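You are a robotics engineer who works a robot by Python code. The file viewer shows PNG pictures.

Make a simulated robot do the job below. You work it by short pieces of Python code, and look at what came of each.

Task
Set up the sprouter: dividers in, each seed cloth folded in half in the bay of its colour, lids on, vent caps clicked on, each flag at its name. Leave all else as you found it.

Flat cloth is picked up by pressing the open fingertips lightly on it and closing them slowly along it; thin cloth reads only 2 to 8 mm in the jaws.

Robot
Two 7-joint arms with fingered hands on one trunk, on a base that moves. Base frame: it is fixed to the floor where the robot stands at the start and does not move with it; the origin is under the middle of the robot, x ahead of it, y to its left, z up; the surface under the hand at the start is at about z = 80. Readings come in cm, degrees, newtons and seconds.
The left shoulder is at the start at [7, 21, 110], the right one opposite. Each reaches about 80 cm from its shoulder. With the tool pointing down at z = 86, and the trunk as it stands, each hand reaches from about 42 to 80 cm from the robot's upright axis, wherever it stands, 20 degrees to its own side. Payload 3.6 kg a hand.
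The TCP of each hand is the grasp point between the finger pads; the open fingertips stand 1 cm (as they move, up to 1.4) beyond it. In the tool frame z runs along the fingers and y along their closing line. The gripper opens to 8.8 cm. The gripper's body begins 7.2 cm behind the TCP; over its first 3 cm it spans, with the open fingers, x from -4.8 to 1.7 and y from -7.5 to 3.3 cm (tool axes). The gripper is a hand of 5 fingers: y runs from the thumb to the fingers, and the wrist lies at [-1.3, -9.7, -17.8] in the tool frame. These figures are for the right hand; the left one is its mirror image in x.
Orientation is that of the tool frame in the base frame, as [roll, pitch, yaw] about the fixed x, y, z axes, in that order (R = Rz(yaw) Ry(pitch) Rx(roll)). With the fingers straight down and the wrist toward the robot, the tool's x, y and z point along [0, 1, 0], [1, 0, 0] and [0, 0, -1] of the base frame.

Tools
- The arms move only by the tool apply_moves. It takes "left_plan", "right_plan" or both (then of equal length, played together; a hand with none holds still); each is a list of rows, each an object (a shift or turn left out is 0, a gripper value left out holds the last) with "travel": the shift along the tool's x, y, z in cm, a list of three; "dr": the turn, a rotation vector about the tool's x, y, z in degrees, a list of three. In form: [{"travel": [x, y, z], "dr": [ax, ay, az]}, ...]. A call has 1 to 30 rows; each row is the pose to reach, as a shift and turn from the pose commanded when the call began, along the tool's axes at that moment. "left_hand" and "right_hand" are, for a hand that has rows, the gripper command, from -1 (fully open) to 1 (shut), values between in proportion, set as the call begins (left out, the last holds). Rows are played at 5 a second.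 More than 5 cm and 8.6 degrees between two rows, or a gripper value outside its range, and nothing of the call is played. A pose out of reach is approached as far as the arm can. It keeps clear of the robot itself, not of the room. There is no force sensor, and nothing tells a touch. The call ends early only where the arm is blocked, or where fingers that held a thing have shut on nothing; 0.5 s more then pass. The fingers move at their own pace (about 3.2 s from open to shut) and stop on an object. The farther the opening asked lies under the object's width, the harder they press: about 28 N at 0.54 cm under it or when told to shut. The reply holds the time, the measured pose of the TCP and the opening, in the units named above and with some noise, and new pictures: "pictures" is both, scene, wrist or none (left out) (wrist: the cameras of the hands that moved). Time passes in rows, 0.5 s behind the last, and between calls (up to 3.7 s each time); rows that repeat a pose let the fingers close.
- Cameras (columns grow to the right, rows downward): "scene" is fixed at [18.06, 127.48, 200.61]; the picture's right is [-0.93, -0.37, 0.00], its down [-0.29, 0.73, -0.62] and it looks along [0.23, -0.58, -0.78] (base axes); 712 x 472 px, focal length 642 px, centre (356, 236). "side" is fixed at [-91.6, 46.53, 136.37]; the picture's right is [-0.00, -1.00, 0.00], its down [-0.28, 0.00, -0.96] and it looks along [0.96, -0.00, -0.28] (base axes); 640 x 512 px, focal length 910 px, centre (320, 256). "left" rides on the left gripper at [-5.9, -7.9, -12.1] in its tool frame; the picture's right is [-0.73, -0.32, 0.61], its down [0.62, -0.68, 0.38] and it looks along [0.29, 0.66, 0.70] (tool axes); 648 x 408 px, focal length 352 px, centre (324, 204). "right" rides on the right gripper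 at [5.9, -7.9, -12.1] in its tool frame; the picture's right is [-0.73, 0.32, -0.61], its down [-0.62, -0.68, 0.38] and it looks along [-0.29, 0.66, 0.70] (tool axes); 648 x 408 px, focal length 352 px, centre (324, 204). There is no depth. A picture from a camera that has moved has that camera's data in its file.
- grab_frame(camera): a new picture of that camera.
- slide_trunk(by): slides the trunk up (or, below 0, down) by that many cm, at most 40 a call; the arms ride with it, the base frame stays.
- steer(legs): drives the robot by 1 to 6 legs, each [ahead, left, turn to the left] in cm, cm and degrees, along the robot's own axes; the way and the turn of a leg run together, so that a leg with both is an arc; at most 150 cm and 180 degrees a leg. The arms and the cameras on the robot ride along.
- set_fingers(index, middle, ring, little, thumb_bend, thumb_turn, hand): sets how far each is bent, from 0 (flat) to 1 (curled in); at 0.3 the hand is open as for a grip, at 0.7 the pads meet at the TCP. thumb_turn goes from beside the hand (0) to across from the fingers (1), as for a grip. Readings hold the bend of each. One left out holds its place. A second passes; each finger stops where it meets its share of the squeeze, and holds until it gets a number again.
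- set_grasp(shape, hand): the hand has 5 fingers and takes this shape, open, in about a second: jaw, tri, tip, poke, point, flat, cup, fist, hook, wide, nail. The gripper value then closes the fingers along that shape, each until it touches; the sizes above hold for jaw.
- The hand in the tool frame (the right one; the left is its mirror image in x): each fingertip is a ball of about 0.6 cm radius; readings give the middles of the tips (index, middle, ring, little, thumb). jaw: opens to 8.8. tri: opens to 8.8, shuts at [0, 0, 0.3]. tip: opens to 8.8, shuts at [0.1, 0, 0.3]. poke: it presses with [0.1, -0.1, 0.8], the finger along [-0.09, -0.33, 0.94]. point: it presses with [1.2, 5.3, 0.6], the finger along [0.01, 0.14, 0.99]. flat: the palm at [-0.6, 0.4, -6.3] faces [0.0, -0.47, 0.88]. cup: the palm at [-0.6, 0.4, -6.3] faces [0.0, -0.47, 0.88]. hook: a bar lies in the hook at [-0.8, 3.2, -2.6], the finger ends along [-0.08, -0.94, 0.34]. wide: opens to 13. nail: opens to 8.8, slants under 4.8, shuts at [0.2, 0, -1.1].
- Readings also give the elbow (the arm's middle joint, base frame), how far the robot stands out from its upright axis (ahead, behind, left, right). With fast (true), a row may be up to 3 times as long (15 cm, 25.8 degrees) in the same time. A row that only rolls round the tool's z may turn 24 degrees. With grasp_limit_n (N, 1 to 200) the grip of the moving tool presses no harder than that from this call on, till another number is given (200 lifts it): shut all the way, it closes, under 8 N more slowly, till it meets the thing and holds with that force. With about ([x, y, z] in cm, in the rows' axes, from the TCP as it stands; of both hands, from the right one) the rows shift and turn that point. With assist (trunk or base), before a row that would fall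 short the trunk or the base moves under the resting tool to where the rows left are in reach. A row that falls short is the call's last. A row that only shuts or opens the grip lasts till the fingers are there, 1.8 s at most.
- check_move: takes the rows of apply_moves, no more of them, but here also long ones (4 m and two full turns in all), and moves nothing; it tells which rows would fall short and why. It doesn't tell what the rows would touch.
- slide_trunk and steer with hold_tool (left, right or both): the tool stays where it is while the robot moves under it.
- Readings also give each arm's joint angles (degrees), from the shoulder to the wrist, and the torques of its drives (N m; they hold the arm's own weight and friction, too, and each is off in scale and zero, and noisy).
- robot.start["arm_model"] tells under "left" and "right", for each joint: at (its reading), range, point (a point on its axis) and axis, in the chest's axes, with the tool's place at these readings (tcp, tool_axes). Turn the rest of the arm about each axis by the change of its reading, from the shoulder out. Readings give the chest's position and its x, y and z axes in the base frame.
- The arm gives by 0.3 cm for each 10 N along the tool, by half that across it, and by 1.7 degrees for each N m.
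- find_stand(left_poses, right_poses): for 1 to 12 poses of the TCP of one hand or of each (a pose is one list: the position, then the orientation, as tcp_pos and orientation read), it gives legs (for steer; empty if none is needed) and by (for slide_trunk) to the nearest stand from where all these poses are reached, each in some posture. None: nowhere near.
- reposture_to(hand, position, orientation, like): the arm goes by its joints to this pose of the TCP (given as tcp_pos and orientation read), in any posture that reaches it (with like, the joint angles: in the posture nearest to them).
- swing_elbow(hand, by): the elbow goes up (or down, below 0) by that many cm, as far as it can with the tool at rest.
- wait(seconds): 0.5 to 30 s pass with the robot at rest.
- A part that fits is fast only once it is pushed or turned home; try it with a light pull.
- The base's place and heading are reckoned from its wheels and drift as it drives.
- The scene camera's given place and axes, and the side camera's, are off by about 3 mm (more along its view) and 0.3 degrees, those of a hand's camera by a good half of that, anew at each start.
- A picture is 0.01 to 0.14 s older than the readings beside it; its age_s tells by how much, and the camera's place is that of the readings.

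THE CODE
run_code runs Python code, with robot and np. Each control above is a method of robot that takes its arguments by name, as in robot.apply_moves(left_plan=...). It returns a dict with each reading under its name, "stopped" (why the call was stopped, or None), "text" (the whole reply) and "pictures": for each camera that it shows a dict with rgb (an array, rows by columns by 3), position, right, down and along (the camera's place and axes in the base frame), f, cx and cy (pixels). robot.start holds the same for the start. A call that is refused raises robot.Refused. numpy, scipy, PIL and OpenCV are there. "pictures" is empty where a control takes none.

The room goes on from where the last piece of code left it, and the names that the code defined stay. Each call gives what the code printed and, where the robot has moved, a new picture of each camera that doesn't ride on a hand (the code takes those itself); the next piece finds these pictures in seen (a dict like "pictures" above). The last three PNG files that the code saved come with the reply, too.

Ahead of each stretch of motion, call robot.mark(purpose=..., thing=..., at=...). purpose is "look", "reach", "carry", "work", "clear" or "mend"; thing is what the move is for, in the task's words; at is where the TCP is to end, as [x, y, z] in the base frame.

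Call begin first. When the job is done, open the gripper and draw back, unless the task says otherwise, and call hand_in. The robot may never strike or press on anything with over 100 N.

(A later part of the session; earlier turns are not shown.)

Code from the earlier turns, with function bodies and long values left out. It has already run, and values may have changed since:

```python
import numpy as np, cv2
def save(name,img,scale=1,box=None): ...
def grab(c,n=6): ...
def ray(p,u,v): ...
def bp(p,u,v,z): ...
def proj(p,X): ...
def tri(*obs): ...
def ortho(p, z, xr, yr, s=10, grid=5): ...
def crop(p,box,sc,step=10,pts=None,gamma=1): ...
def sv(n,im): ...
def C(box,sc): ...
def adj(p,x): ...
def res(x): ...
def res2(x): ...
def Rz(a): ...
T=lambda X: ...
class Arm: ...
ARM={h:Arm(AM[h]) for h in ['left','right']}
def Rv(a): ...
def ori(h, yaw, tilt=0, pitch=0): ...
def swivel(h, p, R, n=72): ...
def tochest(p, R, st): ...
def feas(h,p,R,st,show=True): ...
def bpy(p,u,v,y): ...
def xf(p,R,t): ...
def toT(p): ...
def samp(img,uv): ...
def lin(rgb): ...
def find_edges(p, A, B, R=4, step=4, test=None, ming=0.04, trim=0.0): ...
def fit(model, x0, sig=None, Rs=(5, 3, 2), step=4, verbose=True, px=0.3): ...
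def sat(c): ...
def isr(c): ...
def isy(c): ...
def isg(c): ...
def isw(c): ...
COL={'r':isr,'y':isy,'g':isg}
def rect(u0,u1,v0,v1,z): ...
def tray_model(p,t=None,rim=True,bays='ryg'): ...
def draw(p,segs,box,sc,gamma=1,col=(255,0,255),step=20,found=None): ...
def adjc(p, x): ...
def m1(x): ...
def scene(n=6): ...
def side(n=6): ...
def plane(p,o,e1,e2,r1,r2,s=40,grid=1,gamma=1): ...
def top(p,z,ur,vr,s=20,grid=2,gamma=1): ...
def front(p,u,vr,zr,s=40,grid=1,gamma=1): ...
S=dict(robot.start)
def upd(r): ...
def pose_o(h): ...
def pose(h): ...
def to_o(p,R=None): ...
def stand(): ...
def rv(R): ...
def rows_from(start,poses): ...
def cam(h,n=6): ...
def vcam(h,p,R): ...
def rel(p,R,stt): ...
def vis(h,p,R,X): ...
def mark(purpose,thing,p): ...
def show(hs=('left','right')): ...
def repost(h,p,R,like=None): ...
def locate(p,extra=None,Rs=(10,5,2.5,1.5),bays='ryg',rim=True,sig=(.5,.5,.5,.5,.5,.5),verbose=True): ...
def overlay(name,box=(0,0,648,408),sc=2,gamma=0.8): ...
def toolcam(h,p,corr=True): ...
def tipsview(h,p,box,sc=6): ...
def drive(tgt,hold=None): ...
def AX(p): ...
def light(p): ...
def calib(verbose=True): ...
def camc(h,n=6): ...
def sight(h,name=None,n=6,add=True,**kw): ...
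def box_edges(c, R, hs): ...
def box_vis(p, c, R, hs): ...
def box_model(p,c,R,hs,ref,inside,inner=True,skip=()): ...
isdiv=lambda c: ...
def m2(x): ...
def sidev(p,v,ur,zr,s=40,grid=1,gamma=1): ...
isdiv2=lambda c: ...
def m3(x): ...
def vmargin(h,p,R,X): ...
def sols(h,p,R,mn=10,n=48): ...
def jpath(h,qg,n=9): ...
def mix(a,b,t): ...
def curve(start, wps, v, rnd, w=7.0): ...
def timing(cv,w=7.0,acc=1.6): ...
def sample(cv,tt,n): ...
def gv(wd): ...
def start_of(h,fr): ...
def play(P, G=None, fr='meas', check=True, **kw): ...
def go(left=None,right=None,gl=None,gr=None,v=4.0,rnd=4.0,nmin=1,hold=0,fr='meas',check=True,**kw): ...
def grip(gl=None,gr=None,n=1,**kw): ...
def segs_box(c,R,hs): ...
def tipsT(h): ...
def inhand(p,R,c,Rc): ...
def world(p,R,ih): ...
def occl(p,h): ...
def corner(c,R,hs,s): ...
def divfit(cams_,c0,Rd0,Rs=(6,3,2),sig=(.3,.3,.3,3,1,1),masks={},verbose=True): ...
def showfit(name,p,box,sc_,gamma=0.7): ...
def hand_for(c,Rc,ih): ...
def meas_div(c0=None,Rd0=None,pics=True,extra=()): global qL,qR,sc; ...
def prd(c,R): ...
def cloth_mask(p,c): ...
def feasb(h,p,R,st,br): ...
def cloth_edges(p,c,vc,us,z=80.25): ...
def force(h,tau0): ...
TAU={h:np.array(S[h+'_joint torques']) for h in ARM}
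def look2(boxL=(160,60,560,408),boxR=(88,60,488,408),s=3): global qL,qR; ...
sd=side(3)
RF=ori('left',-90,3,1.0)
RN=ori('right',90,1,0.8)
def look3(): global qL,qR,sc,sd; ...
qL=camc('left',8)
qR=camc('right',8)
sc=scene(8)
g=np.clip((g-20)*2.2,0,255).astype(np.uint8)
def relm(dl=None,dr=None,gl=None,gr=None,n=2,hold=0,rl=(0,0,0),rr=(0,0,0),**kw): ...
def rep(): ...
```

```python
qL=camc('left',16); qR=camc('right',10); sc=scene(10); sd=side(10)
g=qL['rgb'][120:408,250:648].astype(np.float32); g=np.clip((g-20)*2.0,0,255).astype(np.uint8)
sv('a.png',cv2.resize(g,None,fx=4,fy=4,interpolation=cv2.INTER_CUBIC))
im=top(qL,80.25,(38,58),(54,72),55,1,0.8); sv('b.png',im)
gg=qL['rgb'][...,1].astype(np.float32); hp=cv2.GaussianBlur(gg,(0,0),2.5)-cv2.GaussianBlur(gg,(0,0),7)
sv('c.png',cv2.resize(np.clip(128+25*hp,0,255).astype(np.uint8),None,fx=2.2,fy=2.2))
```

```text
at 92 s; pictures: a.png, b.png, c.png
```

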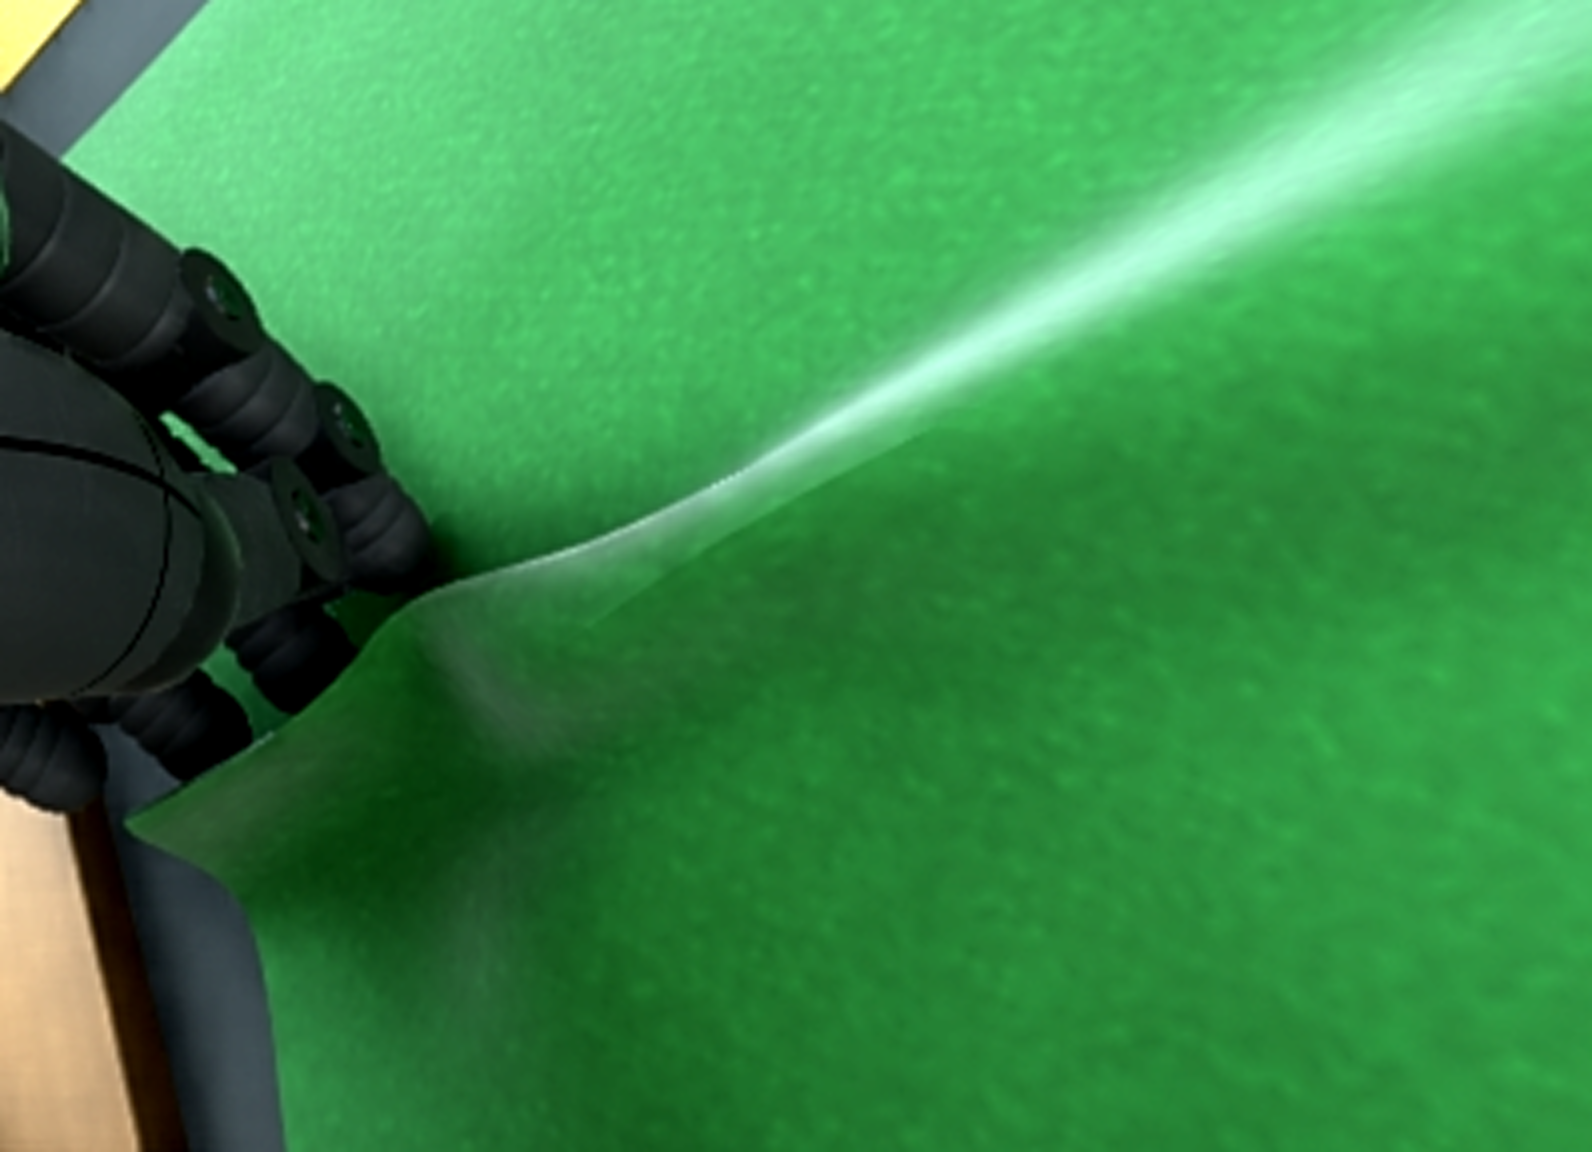

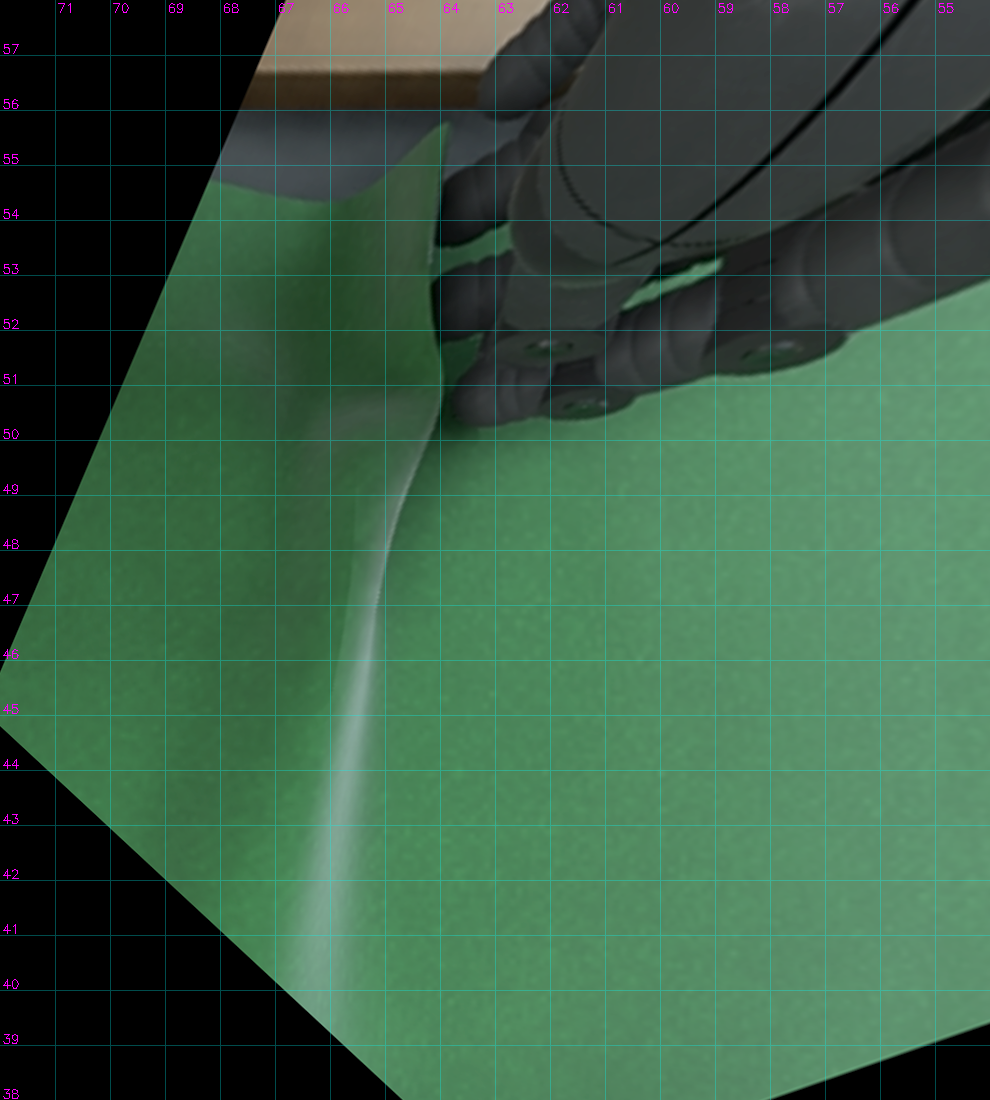

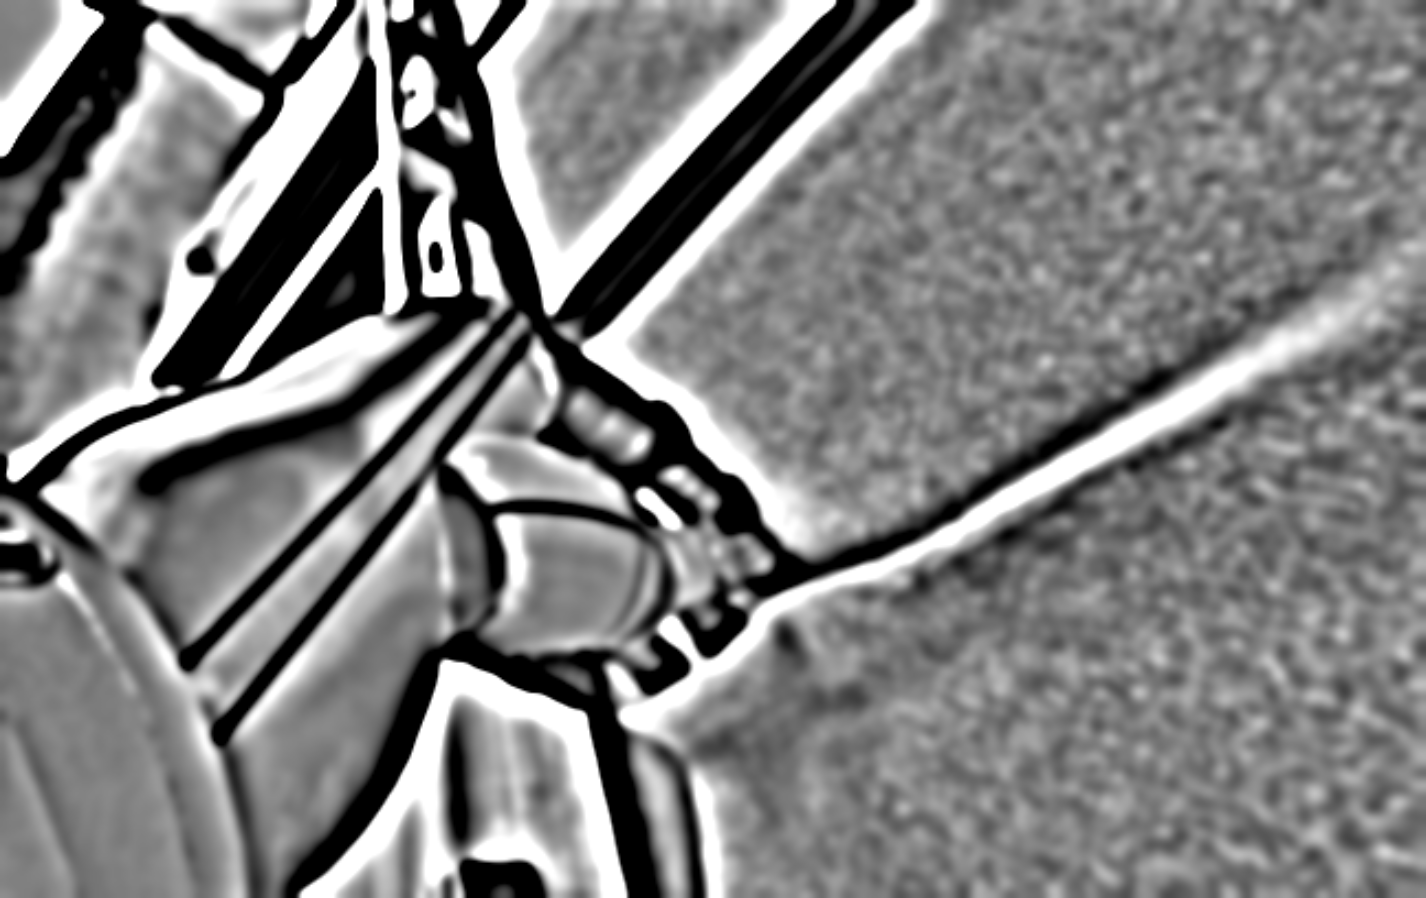

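```python
mark('mend','green seed cloth',(45.5,74,81.6))
GL=ori('left',-90,0,-6); GR=ori('right',90,0,-6)
pl_,Rl_=pose('left'); pr_,Rr_=pose('right')
go(left=[(pl_+[0,0,3.5],Rl_,2),((48,73,85),GL),((45.5,74.1,82.8),GL,1.5)],right=[(pr_+[0,0,2.5],Rr_,2),((35,56,84.5),GR),((42.2,55.1,82.8),GR,1.5)],gl=gv(7),gr=gv(7),v=2.5,rnd=2,nmin=12)
TAU={h:np.array(S[h+'_joint torques']) for h in ARM}
rep(); print(S['left_fingertips'],S['right_fingertips'])
look3(); sv('b.png',np.hstack([top(sc,80.25,(26,60),(46,84),22,2,0.7),crop(sd,(40,300,200,450),5)[:748]]))
```

```text
t 95.4
left [45.55 74.09 82.78] w 6.88 F [0. 0. 0.] tips [[44.95, 70.01, 82.07], [46.45, 70.04, 82.03], [45.59, 78.33, 83.01]]
right [42.2  55.06 82.76] w 6.8 F [0. 0. 0.] tips [[41.73, 59.11, 81.98], [43.04, 59.08, 82.05], [42.15, 50.85, 82.93]]
[[-0.59, 4.13, 0.3], [0.91, 4.1, 0.34], [2.31, 4.14, -0.02], [3.51, 4.07, -1.25], [0.02, -4.24, 0.2]] [[0.47, 4.11, 0.37], [-0.84, 4.07, 0.3], [-2.26, 4.09, 0.1], [-3.59, 4.03, -1.23], [0.04, -4.21, 0.26]]
at 95 s; pictures: scene, side, a.png, b.png
```

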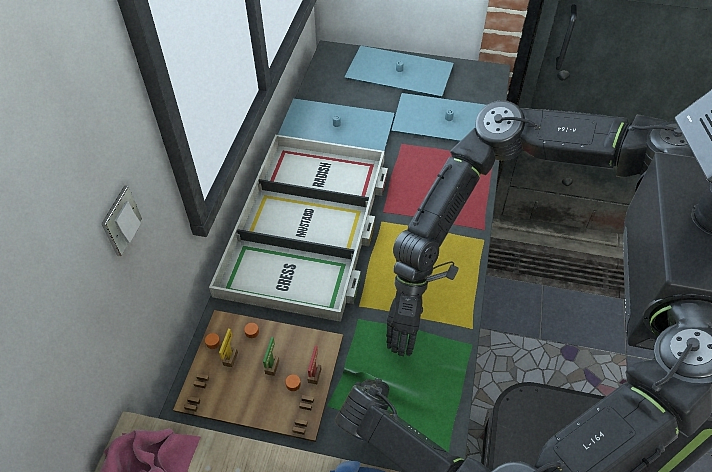

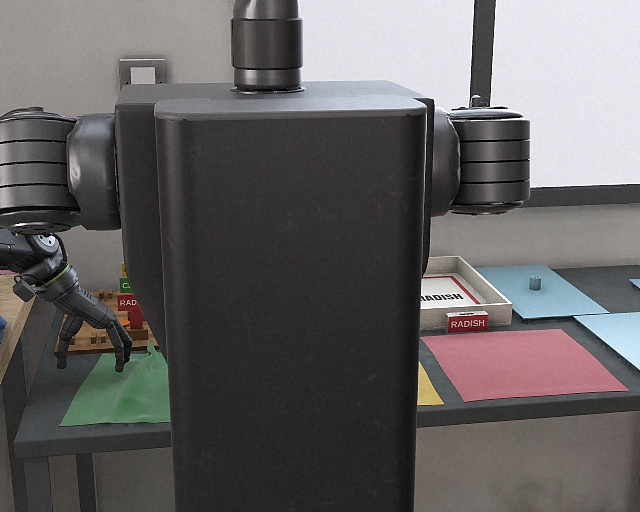

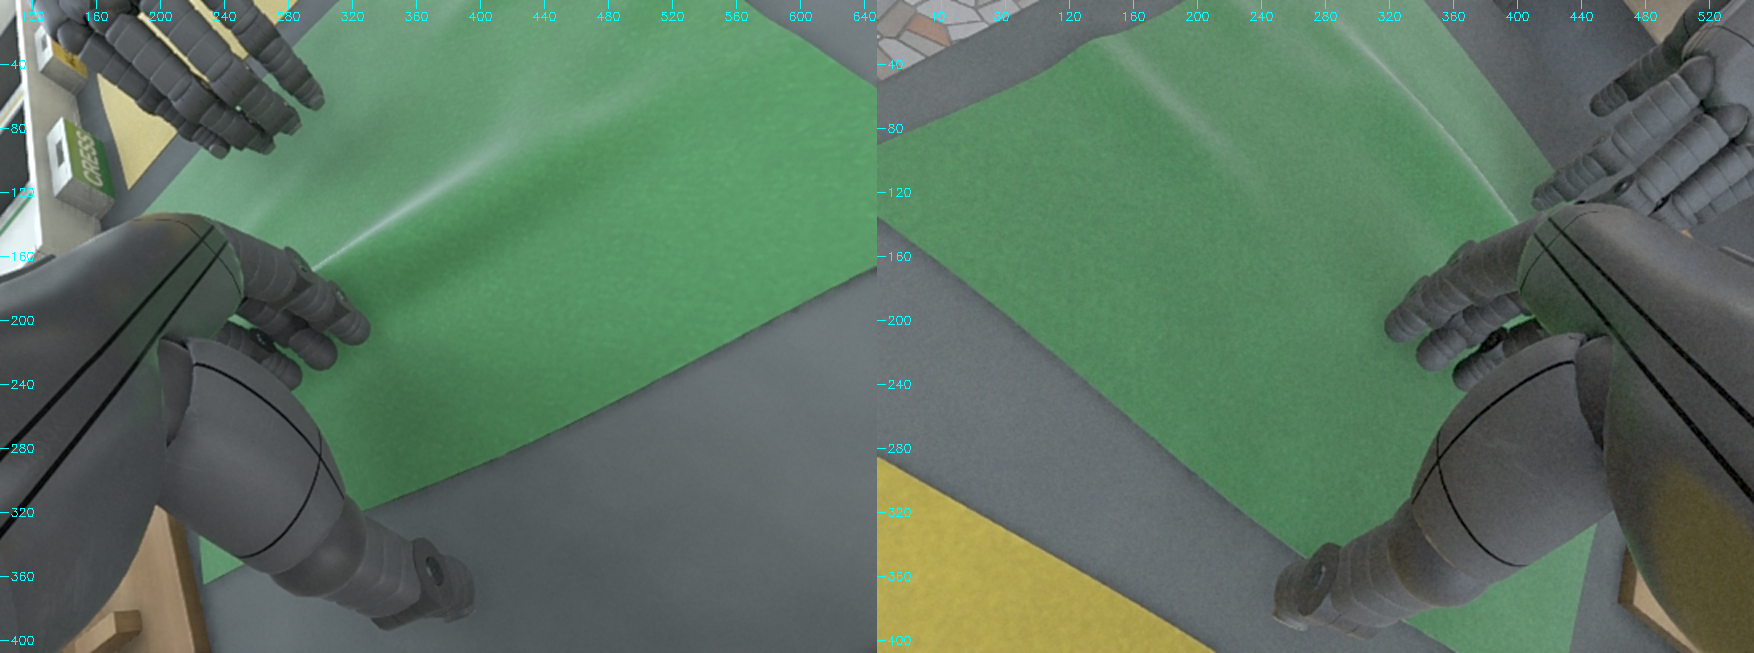

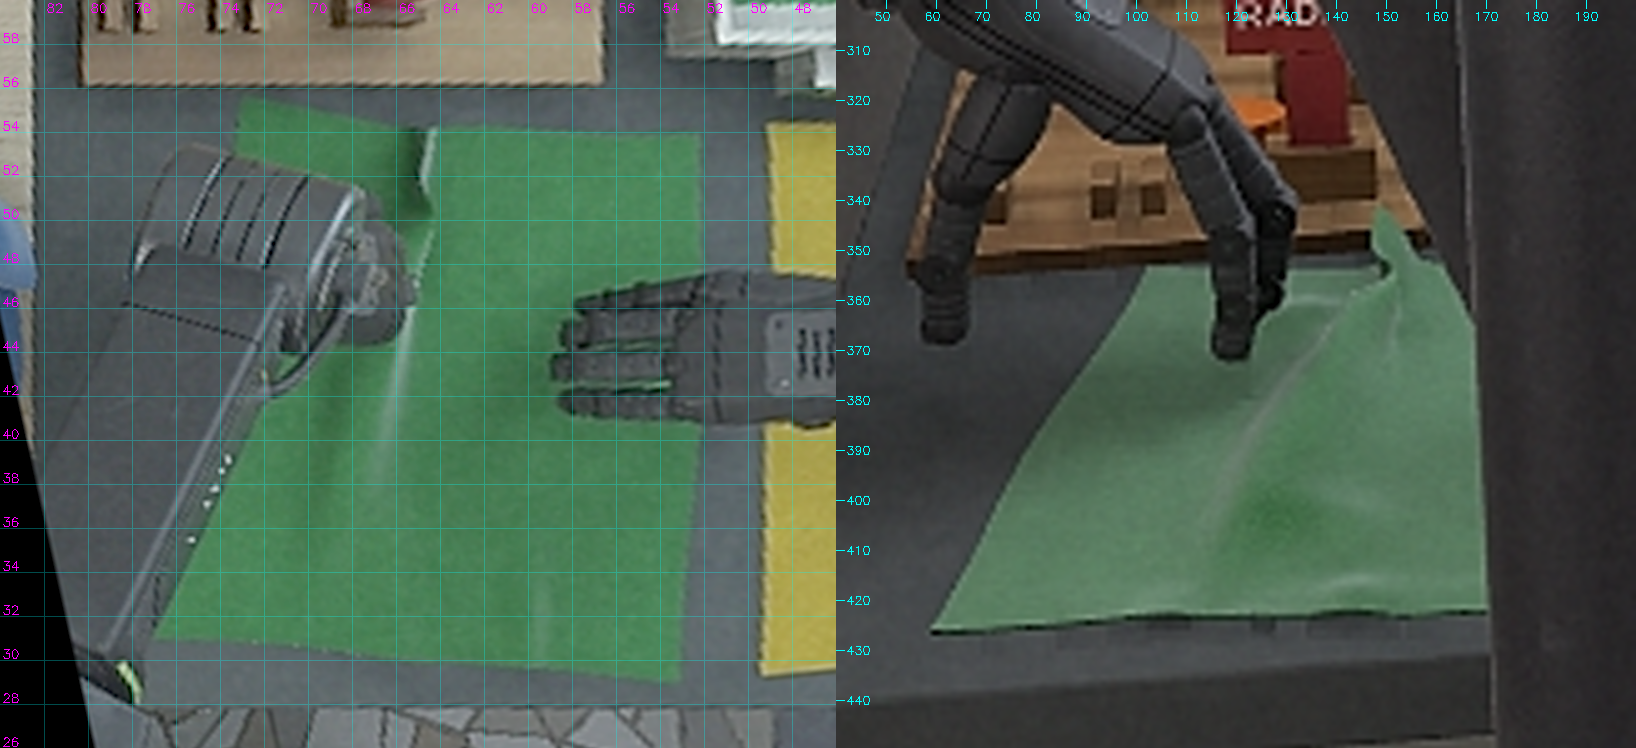

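```python
go(left=[((45.55,74.09,81.55),GL)],right=[((42.2,55.06,81.54),GR)],v=0.4)
rep()
relm(dl=(0,2.7,0),n=7)
rep()
look3(); sv('b.png',np.hstack([top(sc,80.25,(26,60),(46,84),22,2,0.7),crop(sd,(40,300,200,450),5)[:748]]))
```

```text
t 97.0
left [45.52 74.1  81.61] w 6.84 F [ 0.9 -0.1  1.8] tips [[45.05, 70.15, 80.84], [46.43, 70.06, 80.83], [45.56, 78.34, 81.88]]
right [42.22 55.07 81.56] w 6.8 F [0.  0.9 1.8] tips [[41.76, 59.12, 80.78], [43.07, 59.09, 80.85], [42.17, 50.85, 81.73]]
t 99.0
left [45.52 76.81 81.6 ] w 6.84 F [ 0.2 -2.3  1.8] tips [[45.04, 72.85, 80.84], [46.42, 72.77, 80.83], [45.55, 81.05, 81.86]]
right [42.23 55.06 81.57] w 6.8 F [-0.7  0.4  2.6] tips [[41.76, 59.1, 80.76], [43.07, 59.07, 80.83], [42.18, 50.84, 81.77]]
at 99 s; pictures: scene, side, a.png, b.png
```

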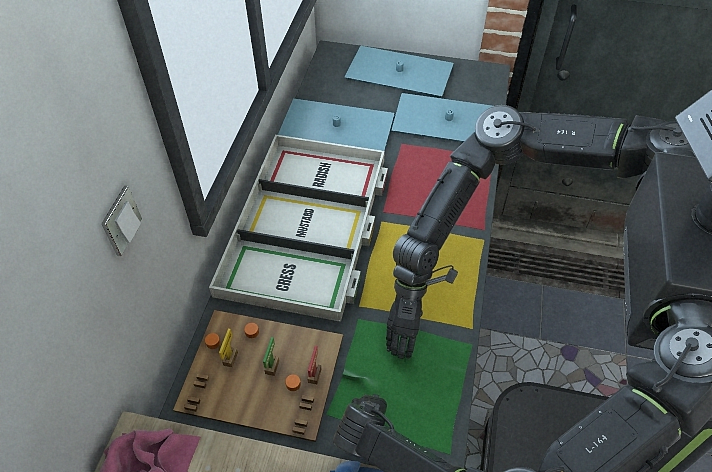

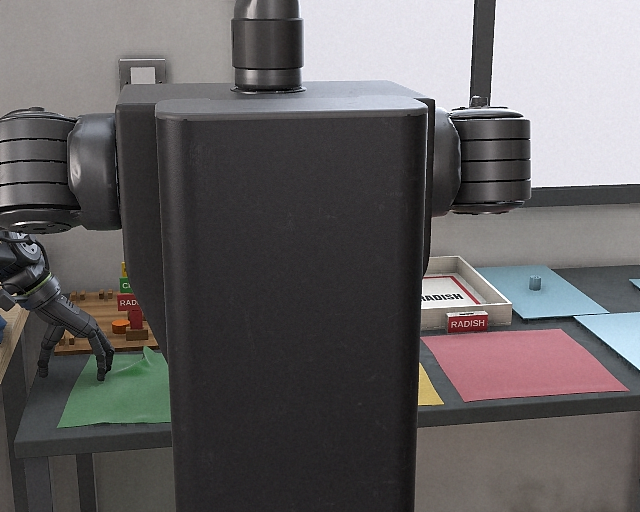

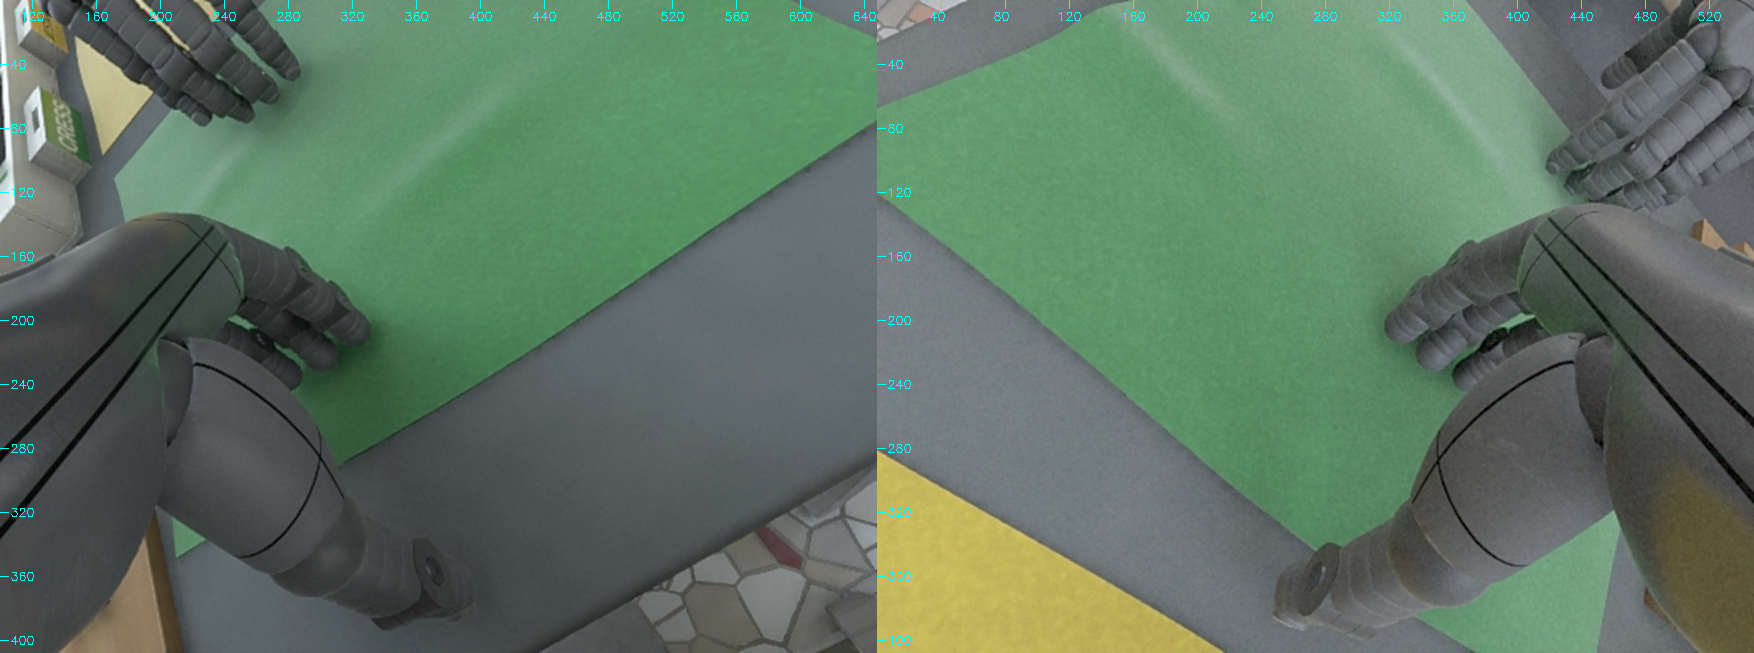

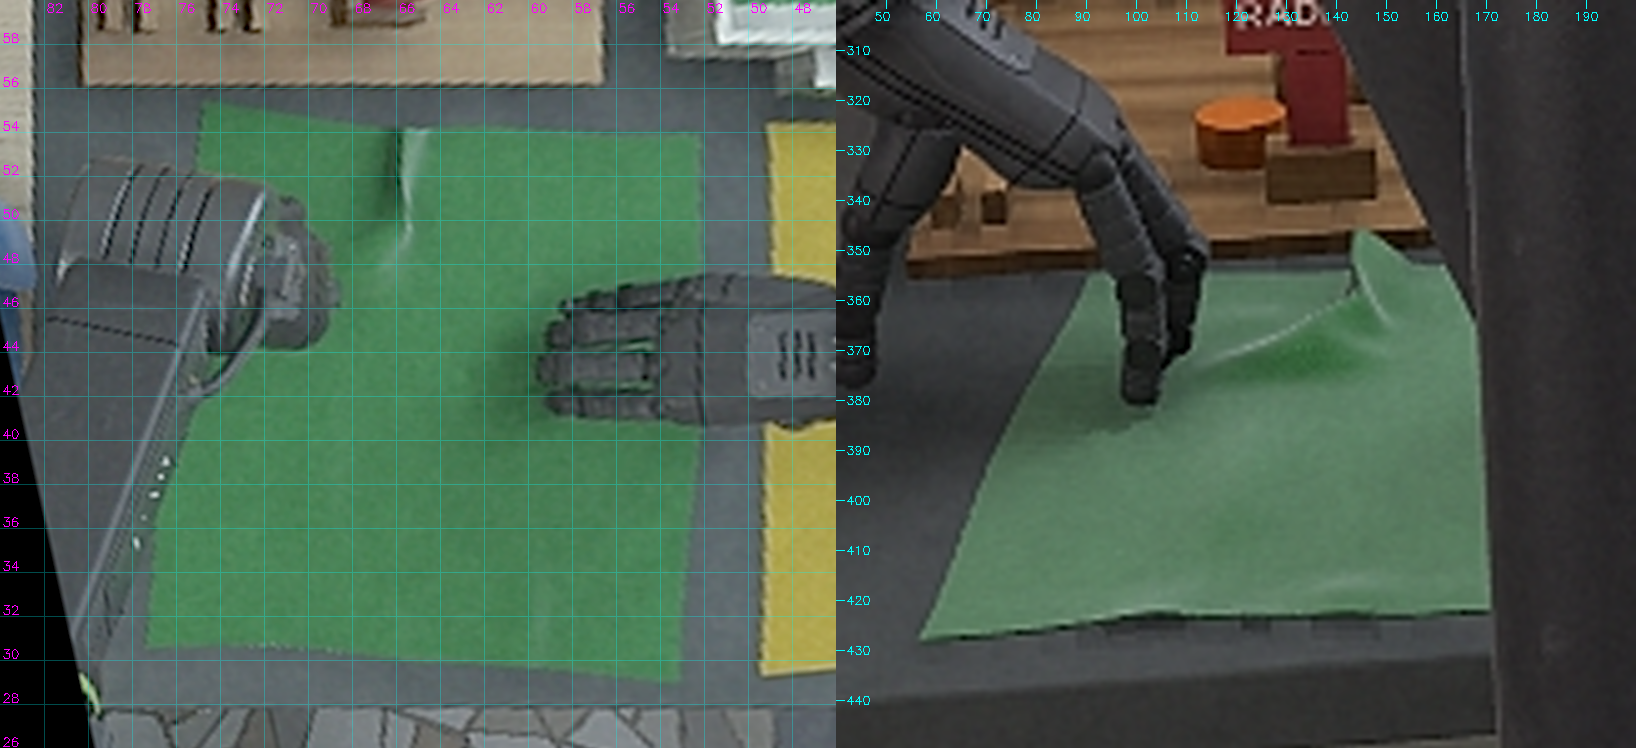

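```python
def edge_v(p,c,u,v0,z=80.25,R=2.0,side=1):
    vs=np.arange(v0-R,v0+R,0.02)*1.0
    X=np.stack([np.full_like(vs,u),vs,np.full_like(vs,z)],-1); uv=proj(p,X); H,W=p['rgb'].shape[:2]
    if (uv<0).any() or (uv[:,0]>W).any() or (uv[:,1]>H).any(): return np.nan
    col=samp(lin(p['rgb']),uv); m=np.array([COL[c](x) for x in col]).astype(float)
    if side<0: m=m[::-1]; vs=vs[::-1]
    if m[:10].mean()<0.9 or m[-10:].mean()>0.1: return np.nan
    return round(float(vs[int(m.sum())]),2)
qL=camc('left',3); qR=camc('right',3); sc=scene(4)
for u in range(32,55,3):
    v0=77.3-(u-30)*0.1
    print(u,'L',[edge_v(p,'g',u,v0,R=1.5) for p in (qL,sc)],'R',[edge_v(p,'g',u,52.6,R=1.5,side=-1) for p in (qR,sc)])
sv('a.png',np.hstack([top(qL,80.25,(26,58),(50,80),24,2,0.7),top(qR,80.25,(26,58),(50,80),24,2,0.7)]))
```

```text
32 L [nan, 77.46] R [nan, 52.82]
35 L [77.22, nan] R [52.8, 52.54]
38 L [77.06, 77.14] R [52.46, 52.22]
41 L [76.84, 75.84] R [52.18, 53.1]
44 L [76.56, 74.6] R [53.38, nan]
47 L [76.16, nan] R [nan, 53.72]
50 L [nan, nan] R [nan, 51.94]
53 L [nan, 75.24] R [nan, 52.02]
at 99 s; pictures: a.png
```

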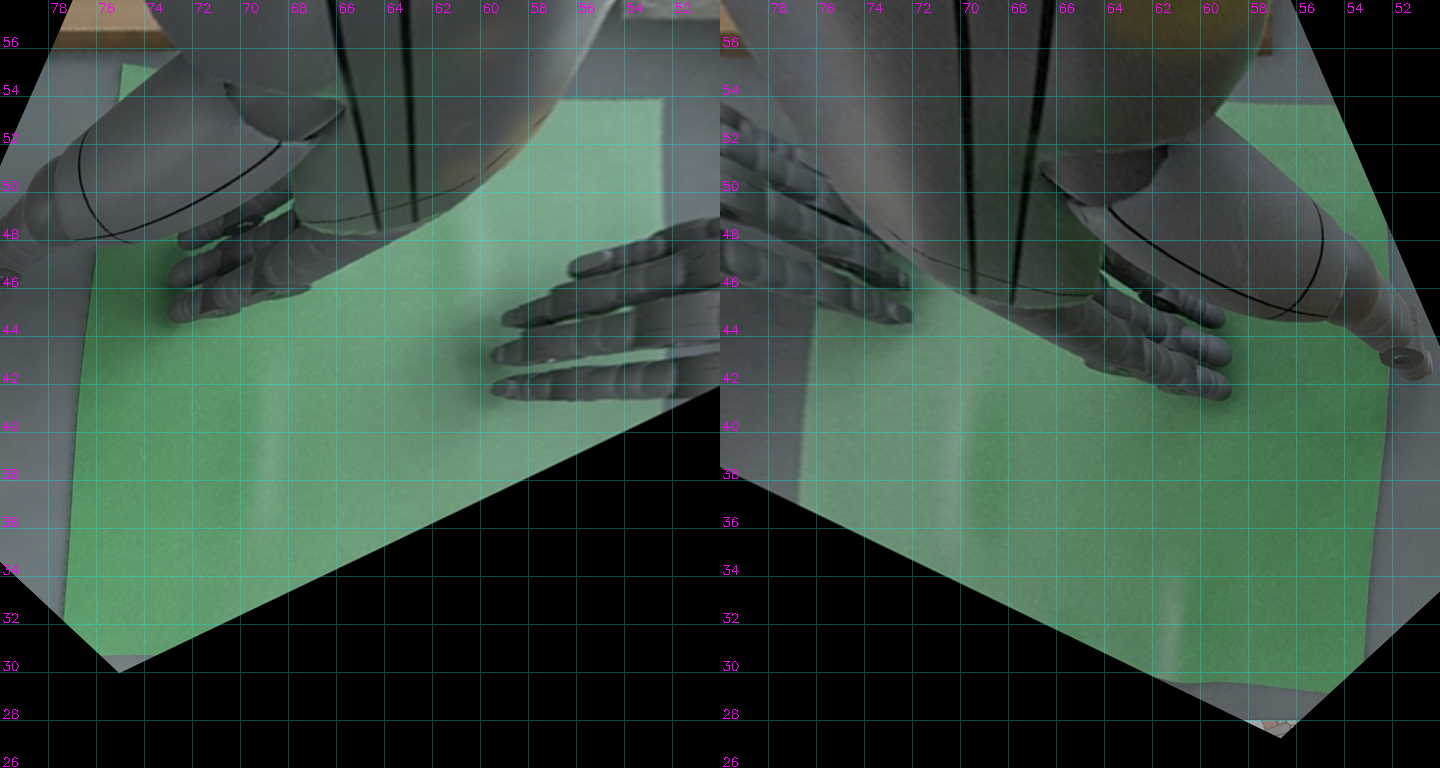

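```python
go(left=[((45.6,76.8,82.8),GL),((51.4,74.7,82.8),GL),((51.4,74.7,81.53),GL,0.6)],v=2,rnd=1)
rep()
relm(dl=(0,2.0,0),n=5)
rep()
qL=camc('left',3); qR=camc('right',3); sc=scene(4)
sv('b.png',np.hstack([top(sc,80.25,(26,60),(46,84),22,2,0.7),crop(side(2),(40,300,200,450),5)[:748]]))
sv('a.png',np.hstack([top(qL,80.25,(26,58),(50,80),24,2,0.7),top(qR,80.25,(26,58),(50,80),24,2,0.7)]))
```

```text
t 100.8
left [51.44 74.66 81.61] w 6.84 F [-1.1  0.2  2.4] tips [[50.96, 70.66, 80.9], [52.36, 70.66, 80.97], [51.45, 78.9, 81.84]]
right [42.2  55.03 81.57] w 6.8 F [0.4 0.  1.5] tips [[41.75, 59.08, 80.76], [43.3, 59.06, 80.82], [42.15, 50.82, 81.77]]
t 102.4
left [51.47 76.53 81.56] w 6.84 F [ 0.4 -3.7  0.5] tips [[50.99, 72.53, 80.86], [52.38, 72.47, 80.88], [51.47, 80.77, 81.79]]
right [42.24 55.01 81.56] w 6.8 F [-0.2  0.3  2. ] tips [[41.78, 59.06, 80.76], [43.12, 59.06, 80.8], [42.19, 50.8, 81.75]]
at 103 s; pictures: scene, side, b.png, a.png
```

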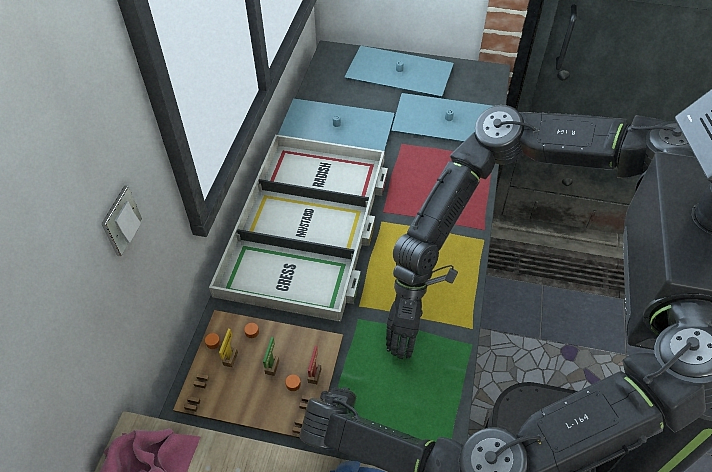

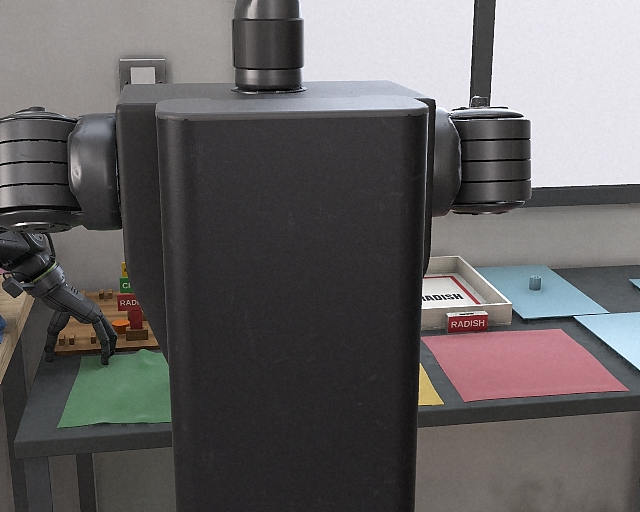

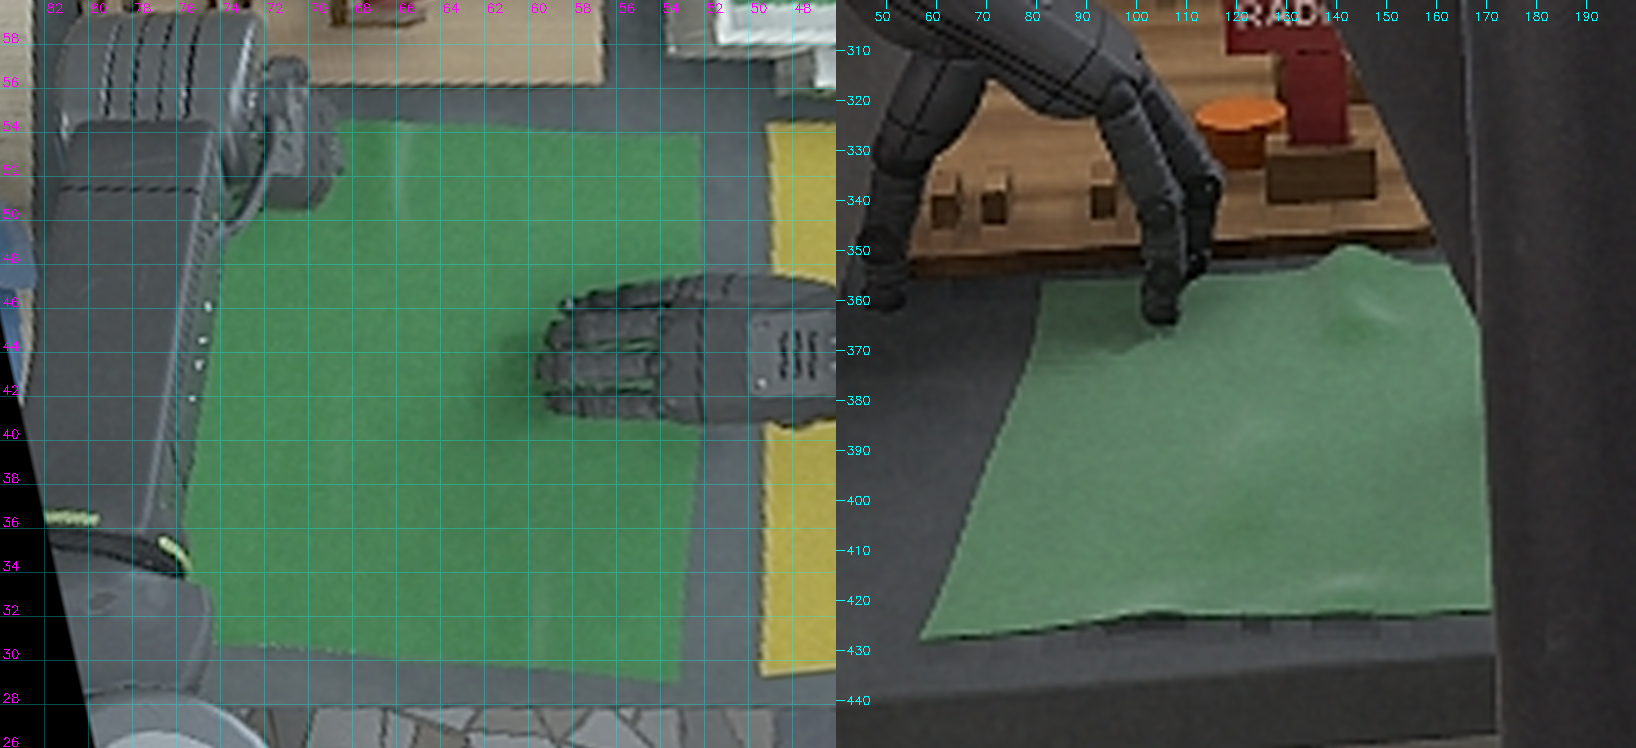

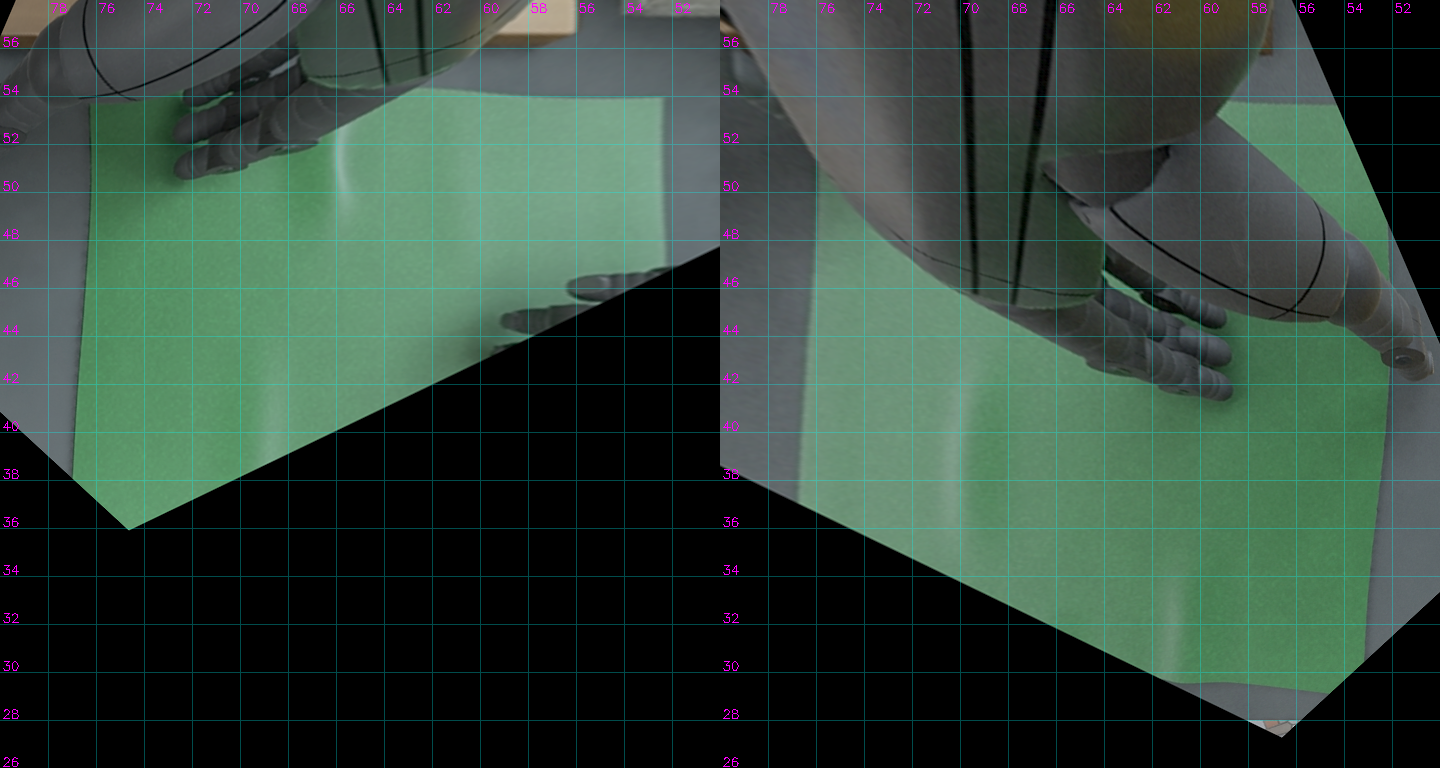

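```python
go(left=[((51.2,76.4,82.8),GL),((42.25,73.8,82.8),GL),((42.25,73.8,81.45),GL,0.6)],v=2.5,rnd=1)
rep()
mark('work','green seed cloth',(42.25,71.5,81.5))
relm(dl=(0,-2.3,0),dr=(0,2.3,-0.08),n=7)
rep()
qL=camc('left',2); qR=camc('right',2); sc=scene(3)
sv('b.png',np.hstack([top(sc,80.25,(26,60),(46,84),22,2,0.7),crop(side(2),(40,300,200,450),5)[:748]]))
sv('a.png',np.hstack([crop(qL,(100,0,648,408),1.6,40,gamma=0.7),crop(qR,(0,0,548,408),1.6,40,gamma=0.6)]))
```

```text
t 104.9
left [42.16 73.95 81.53] w 6.8 F [0.7 0.3 5.4] tips [[41.68, 69.95, 80.82], [43.1, 69.93, 80.76], [42.17, 78.19, 81.77]]
right [42.24 55.06 81.53] w 6.77 F [ 0.  -0.3  1.5] tips [[41.78, 59.1, 80.72], [43.12, 59.1, 80.76], [42.18, 50.84, 81.73]]
t 106.9
left [42.16 71.85 81.61] w 6.98 F [-0.2  5.4  8.7] tips [[41.74, 67.84, 80.74], [43.06, 67.84, 80.82], [42.17, 76.09, 81.86]]
right [42.15 57.34 81.56] w 6.84 F [ 0.2 -1.   2.4] tips [[41.69, 61.39, 80.75], [43.14, 61.41, 80.8], [42.1, 53.13, 81.76]]
at 107 s; pictures: scene, side, b.png, a.png
```

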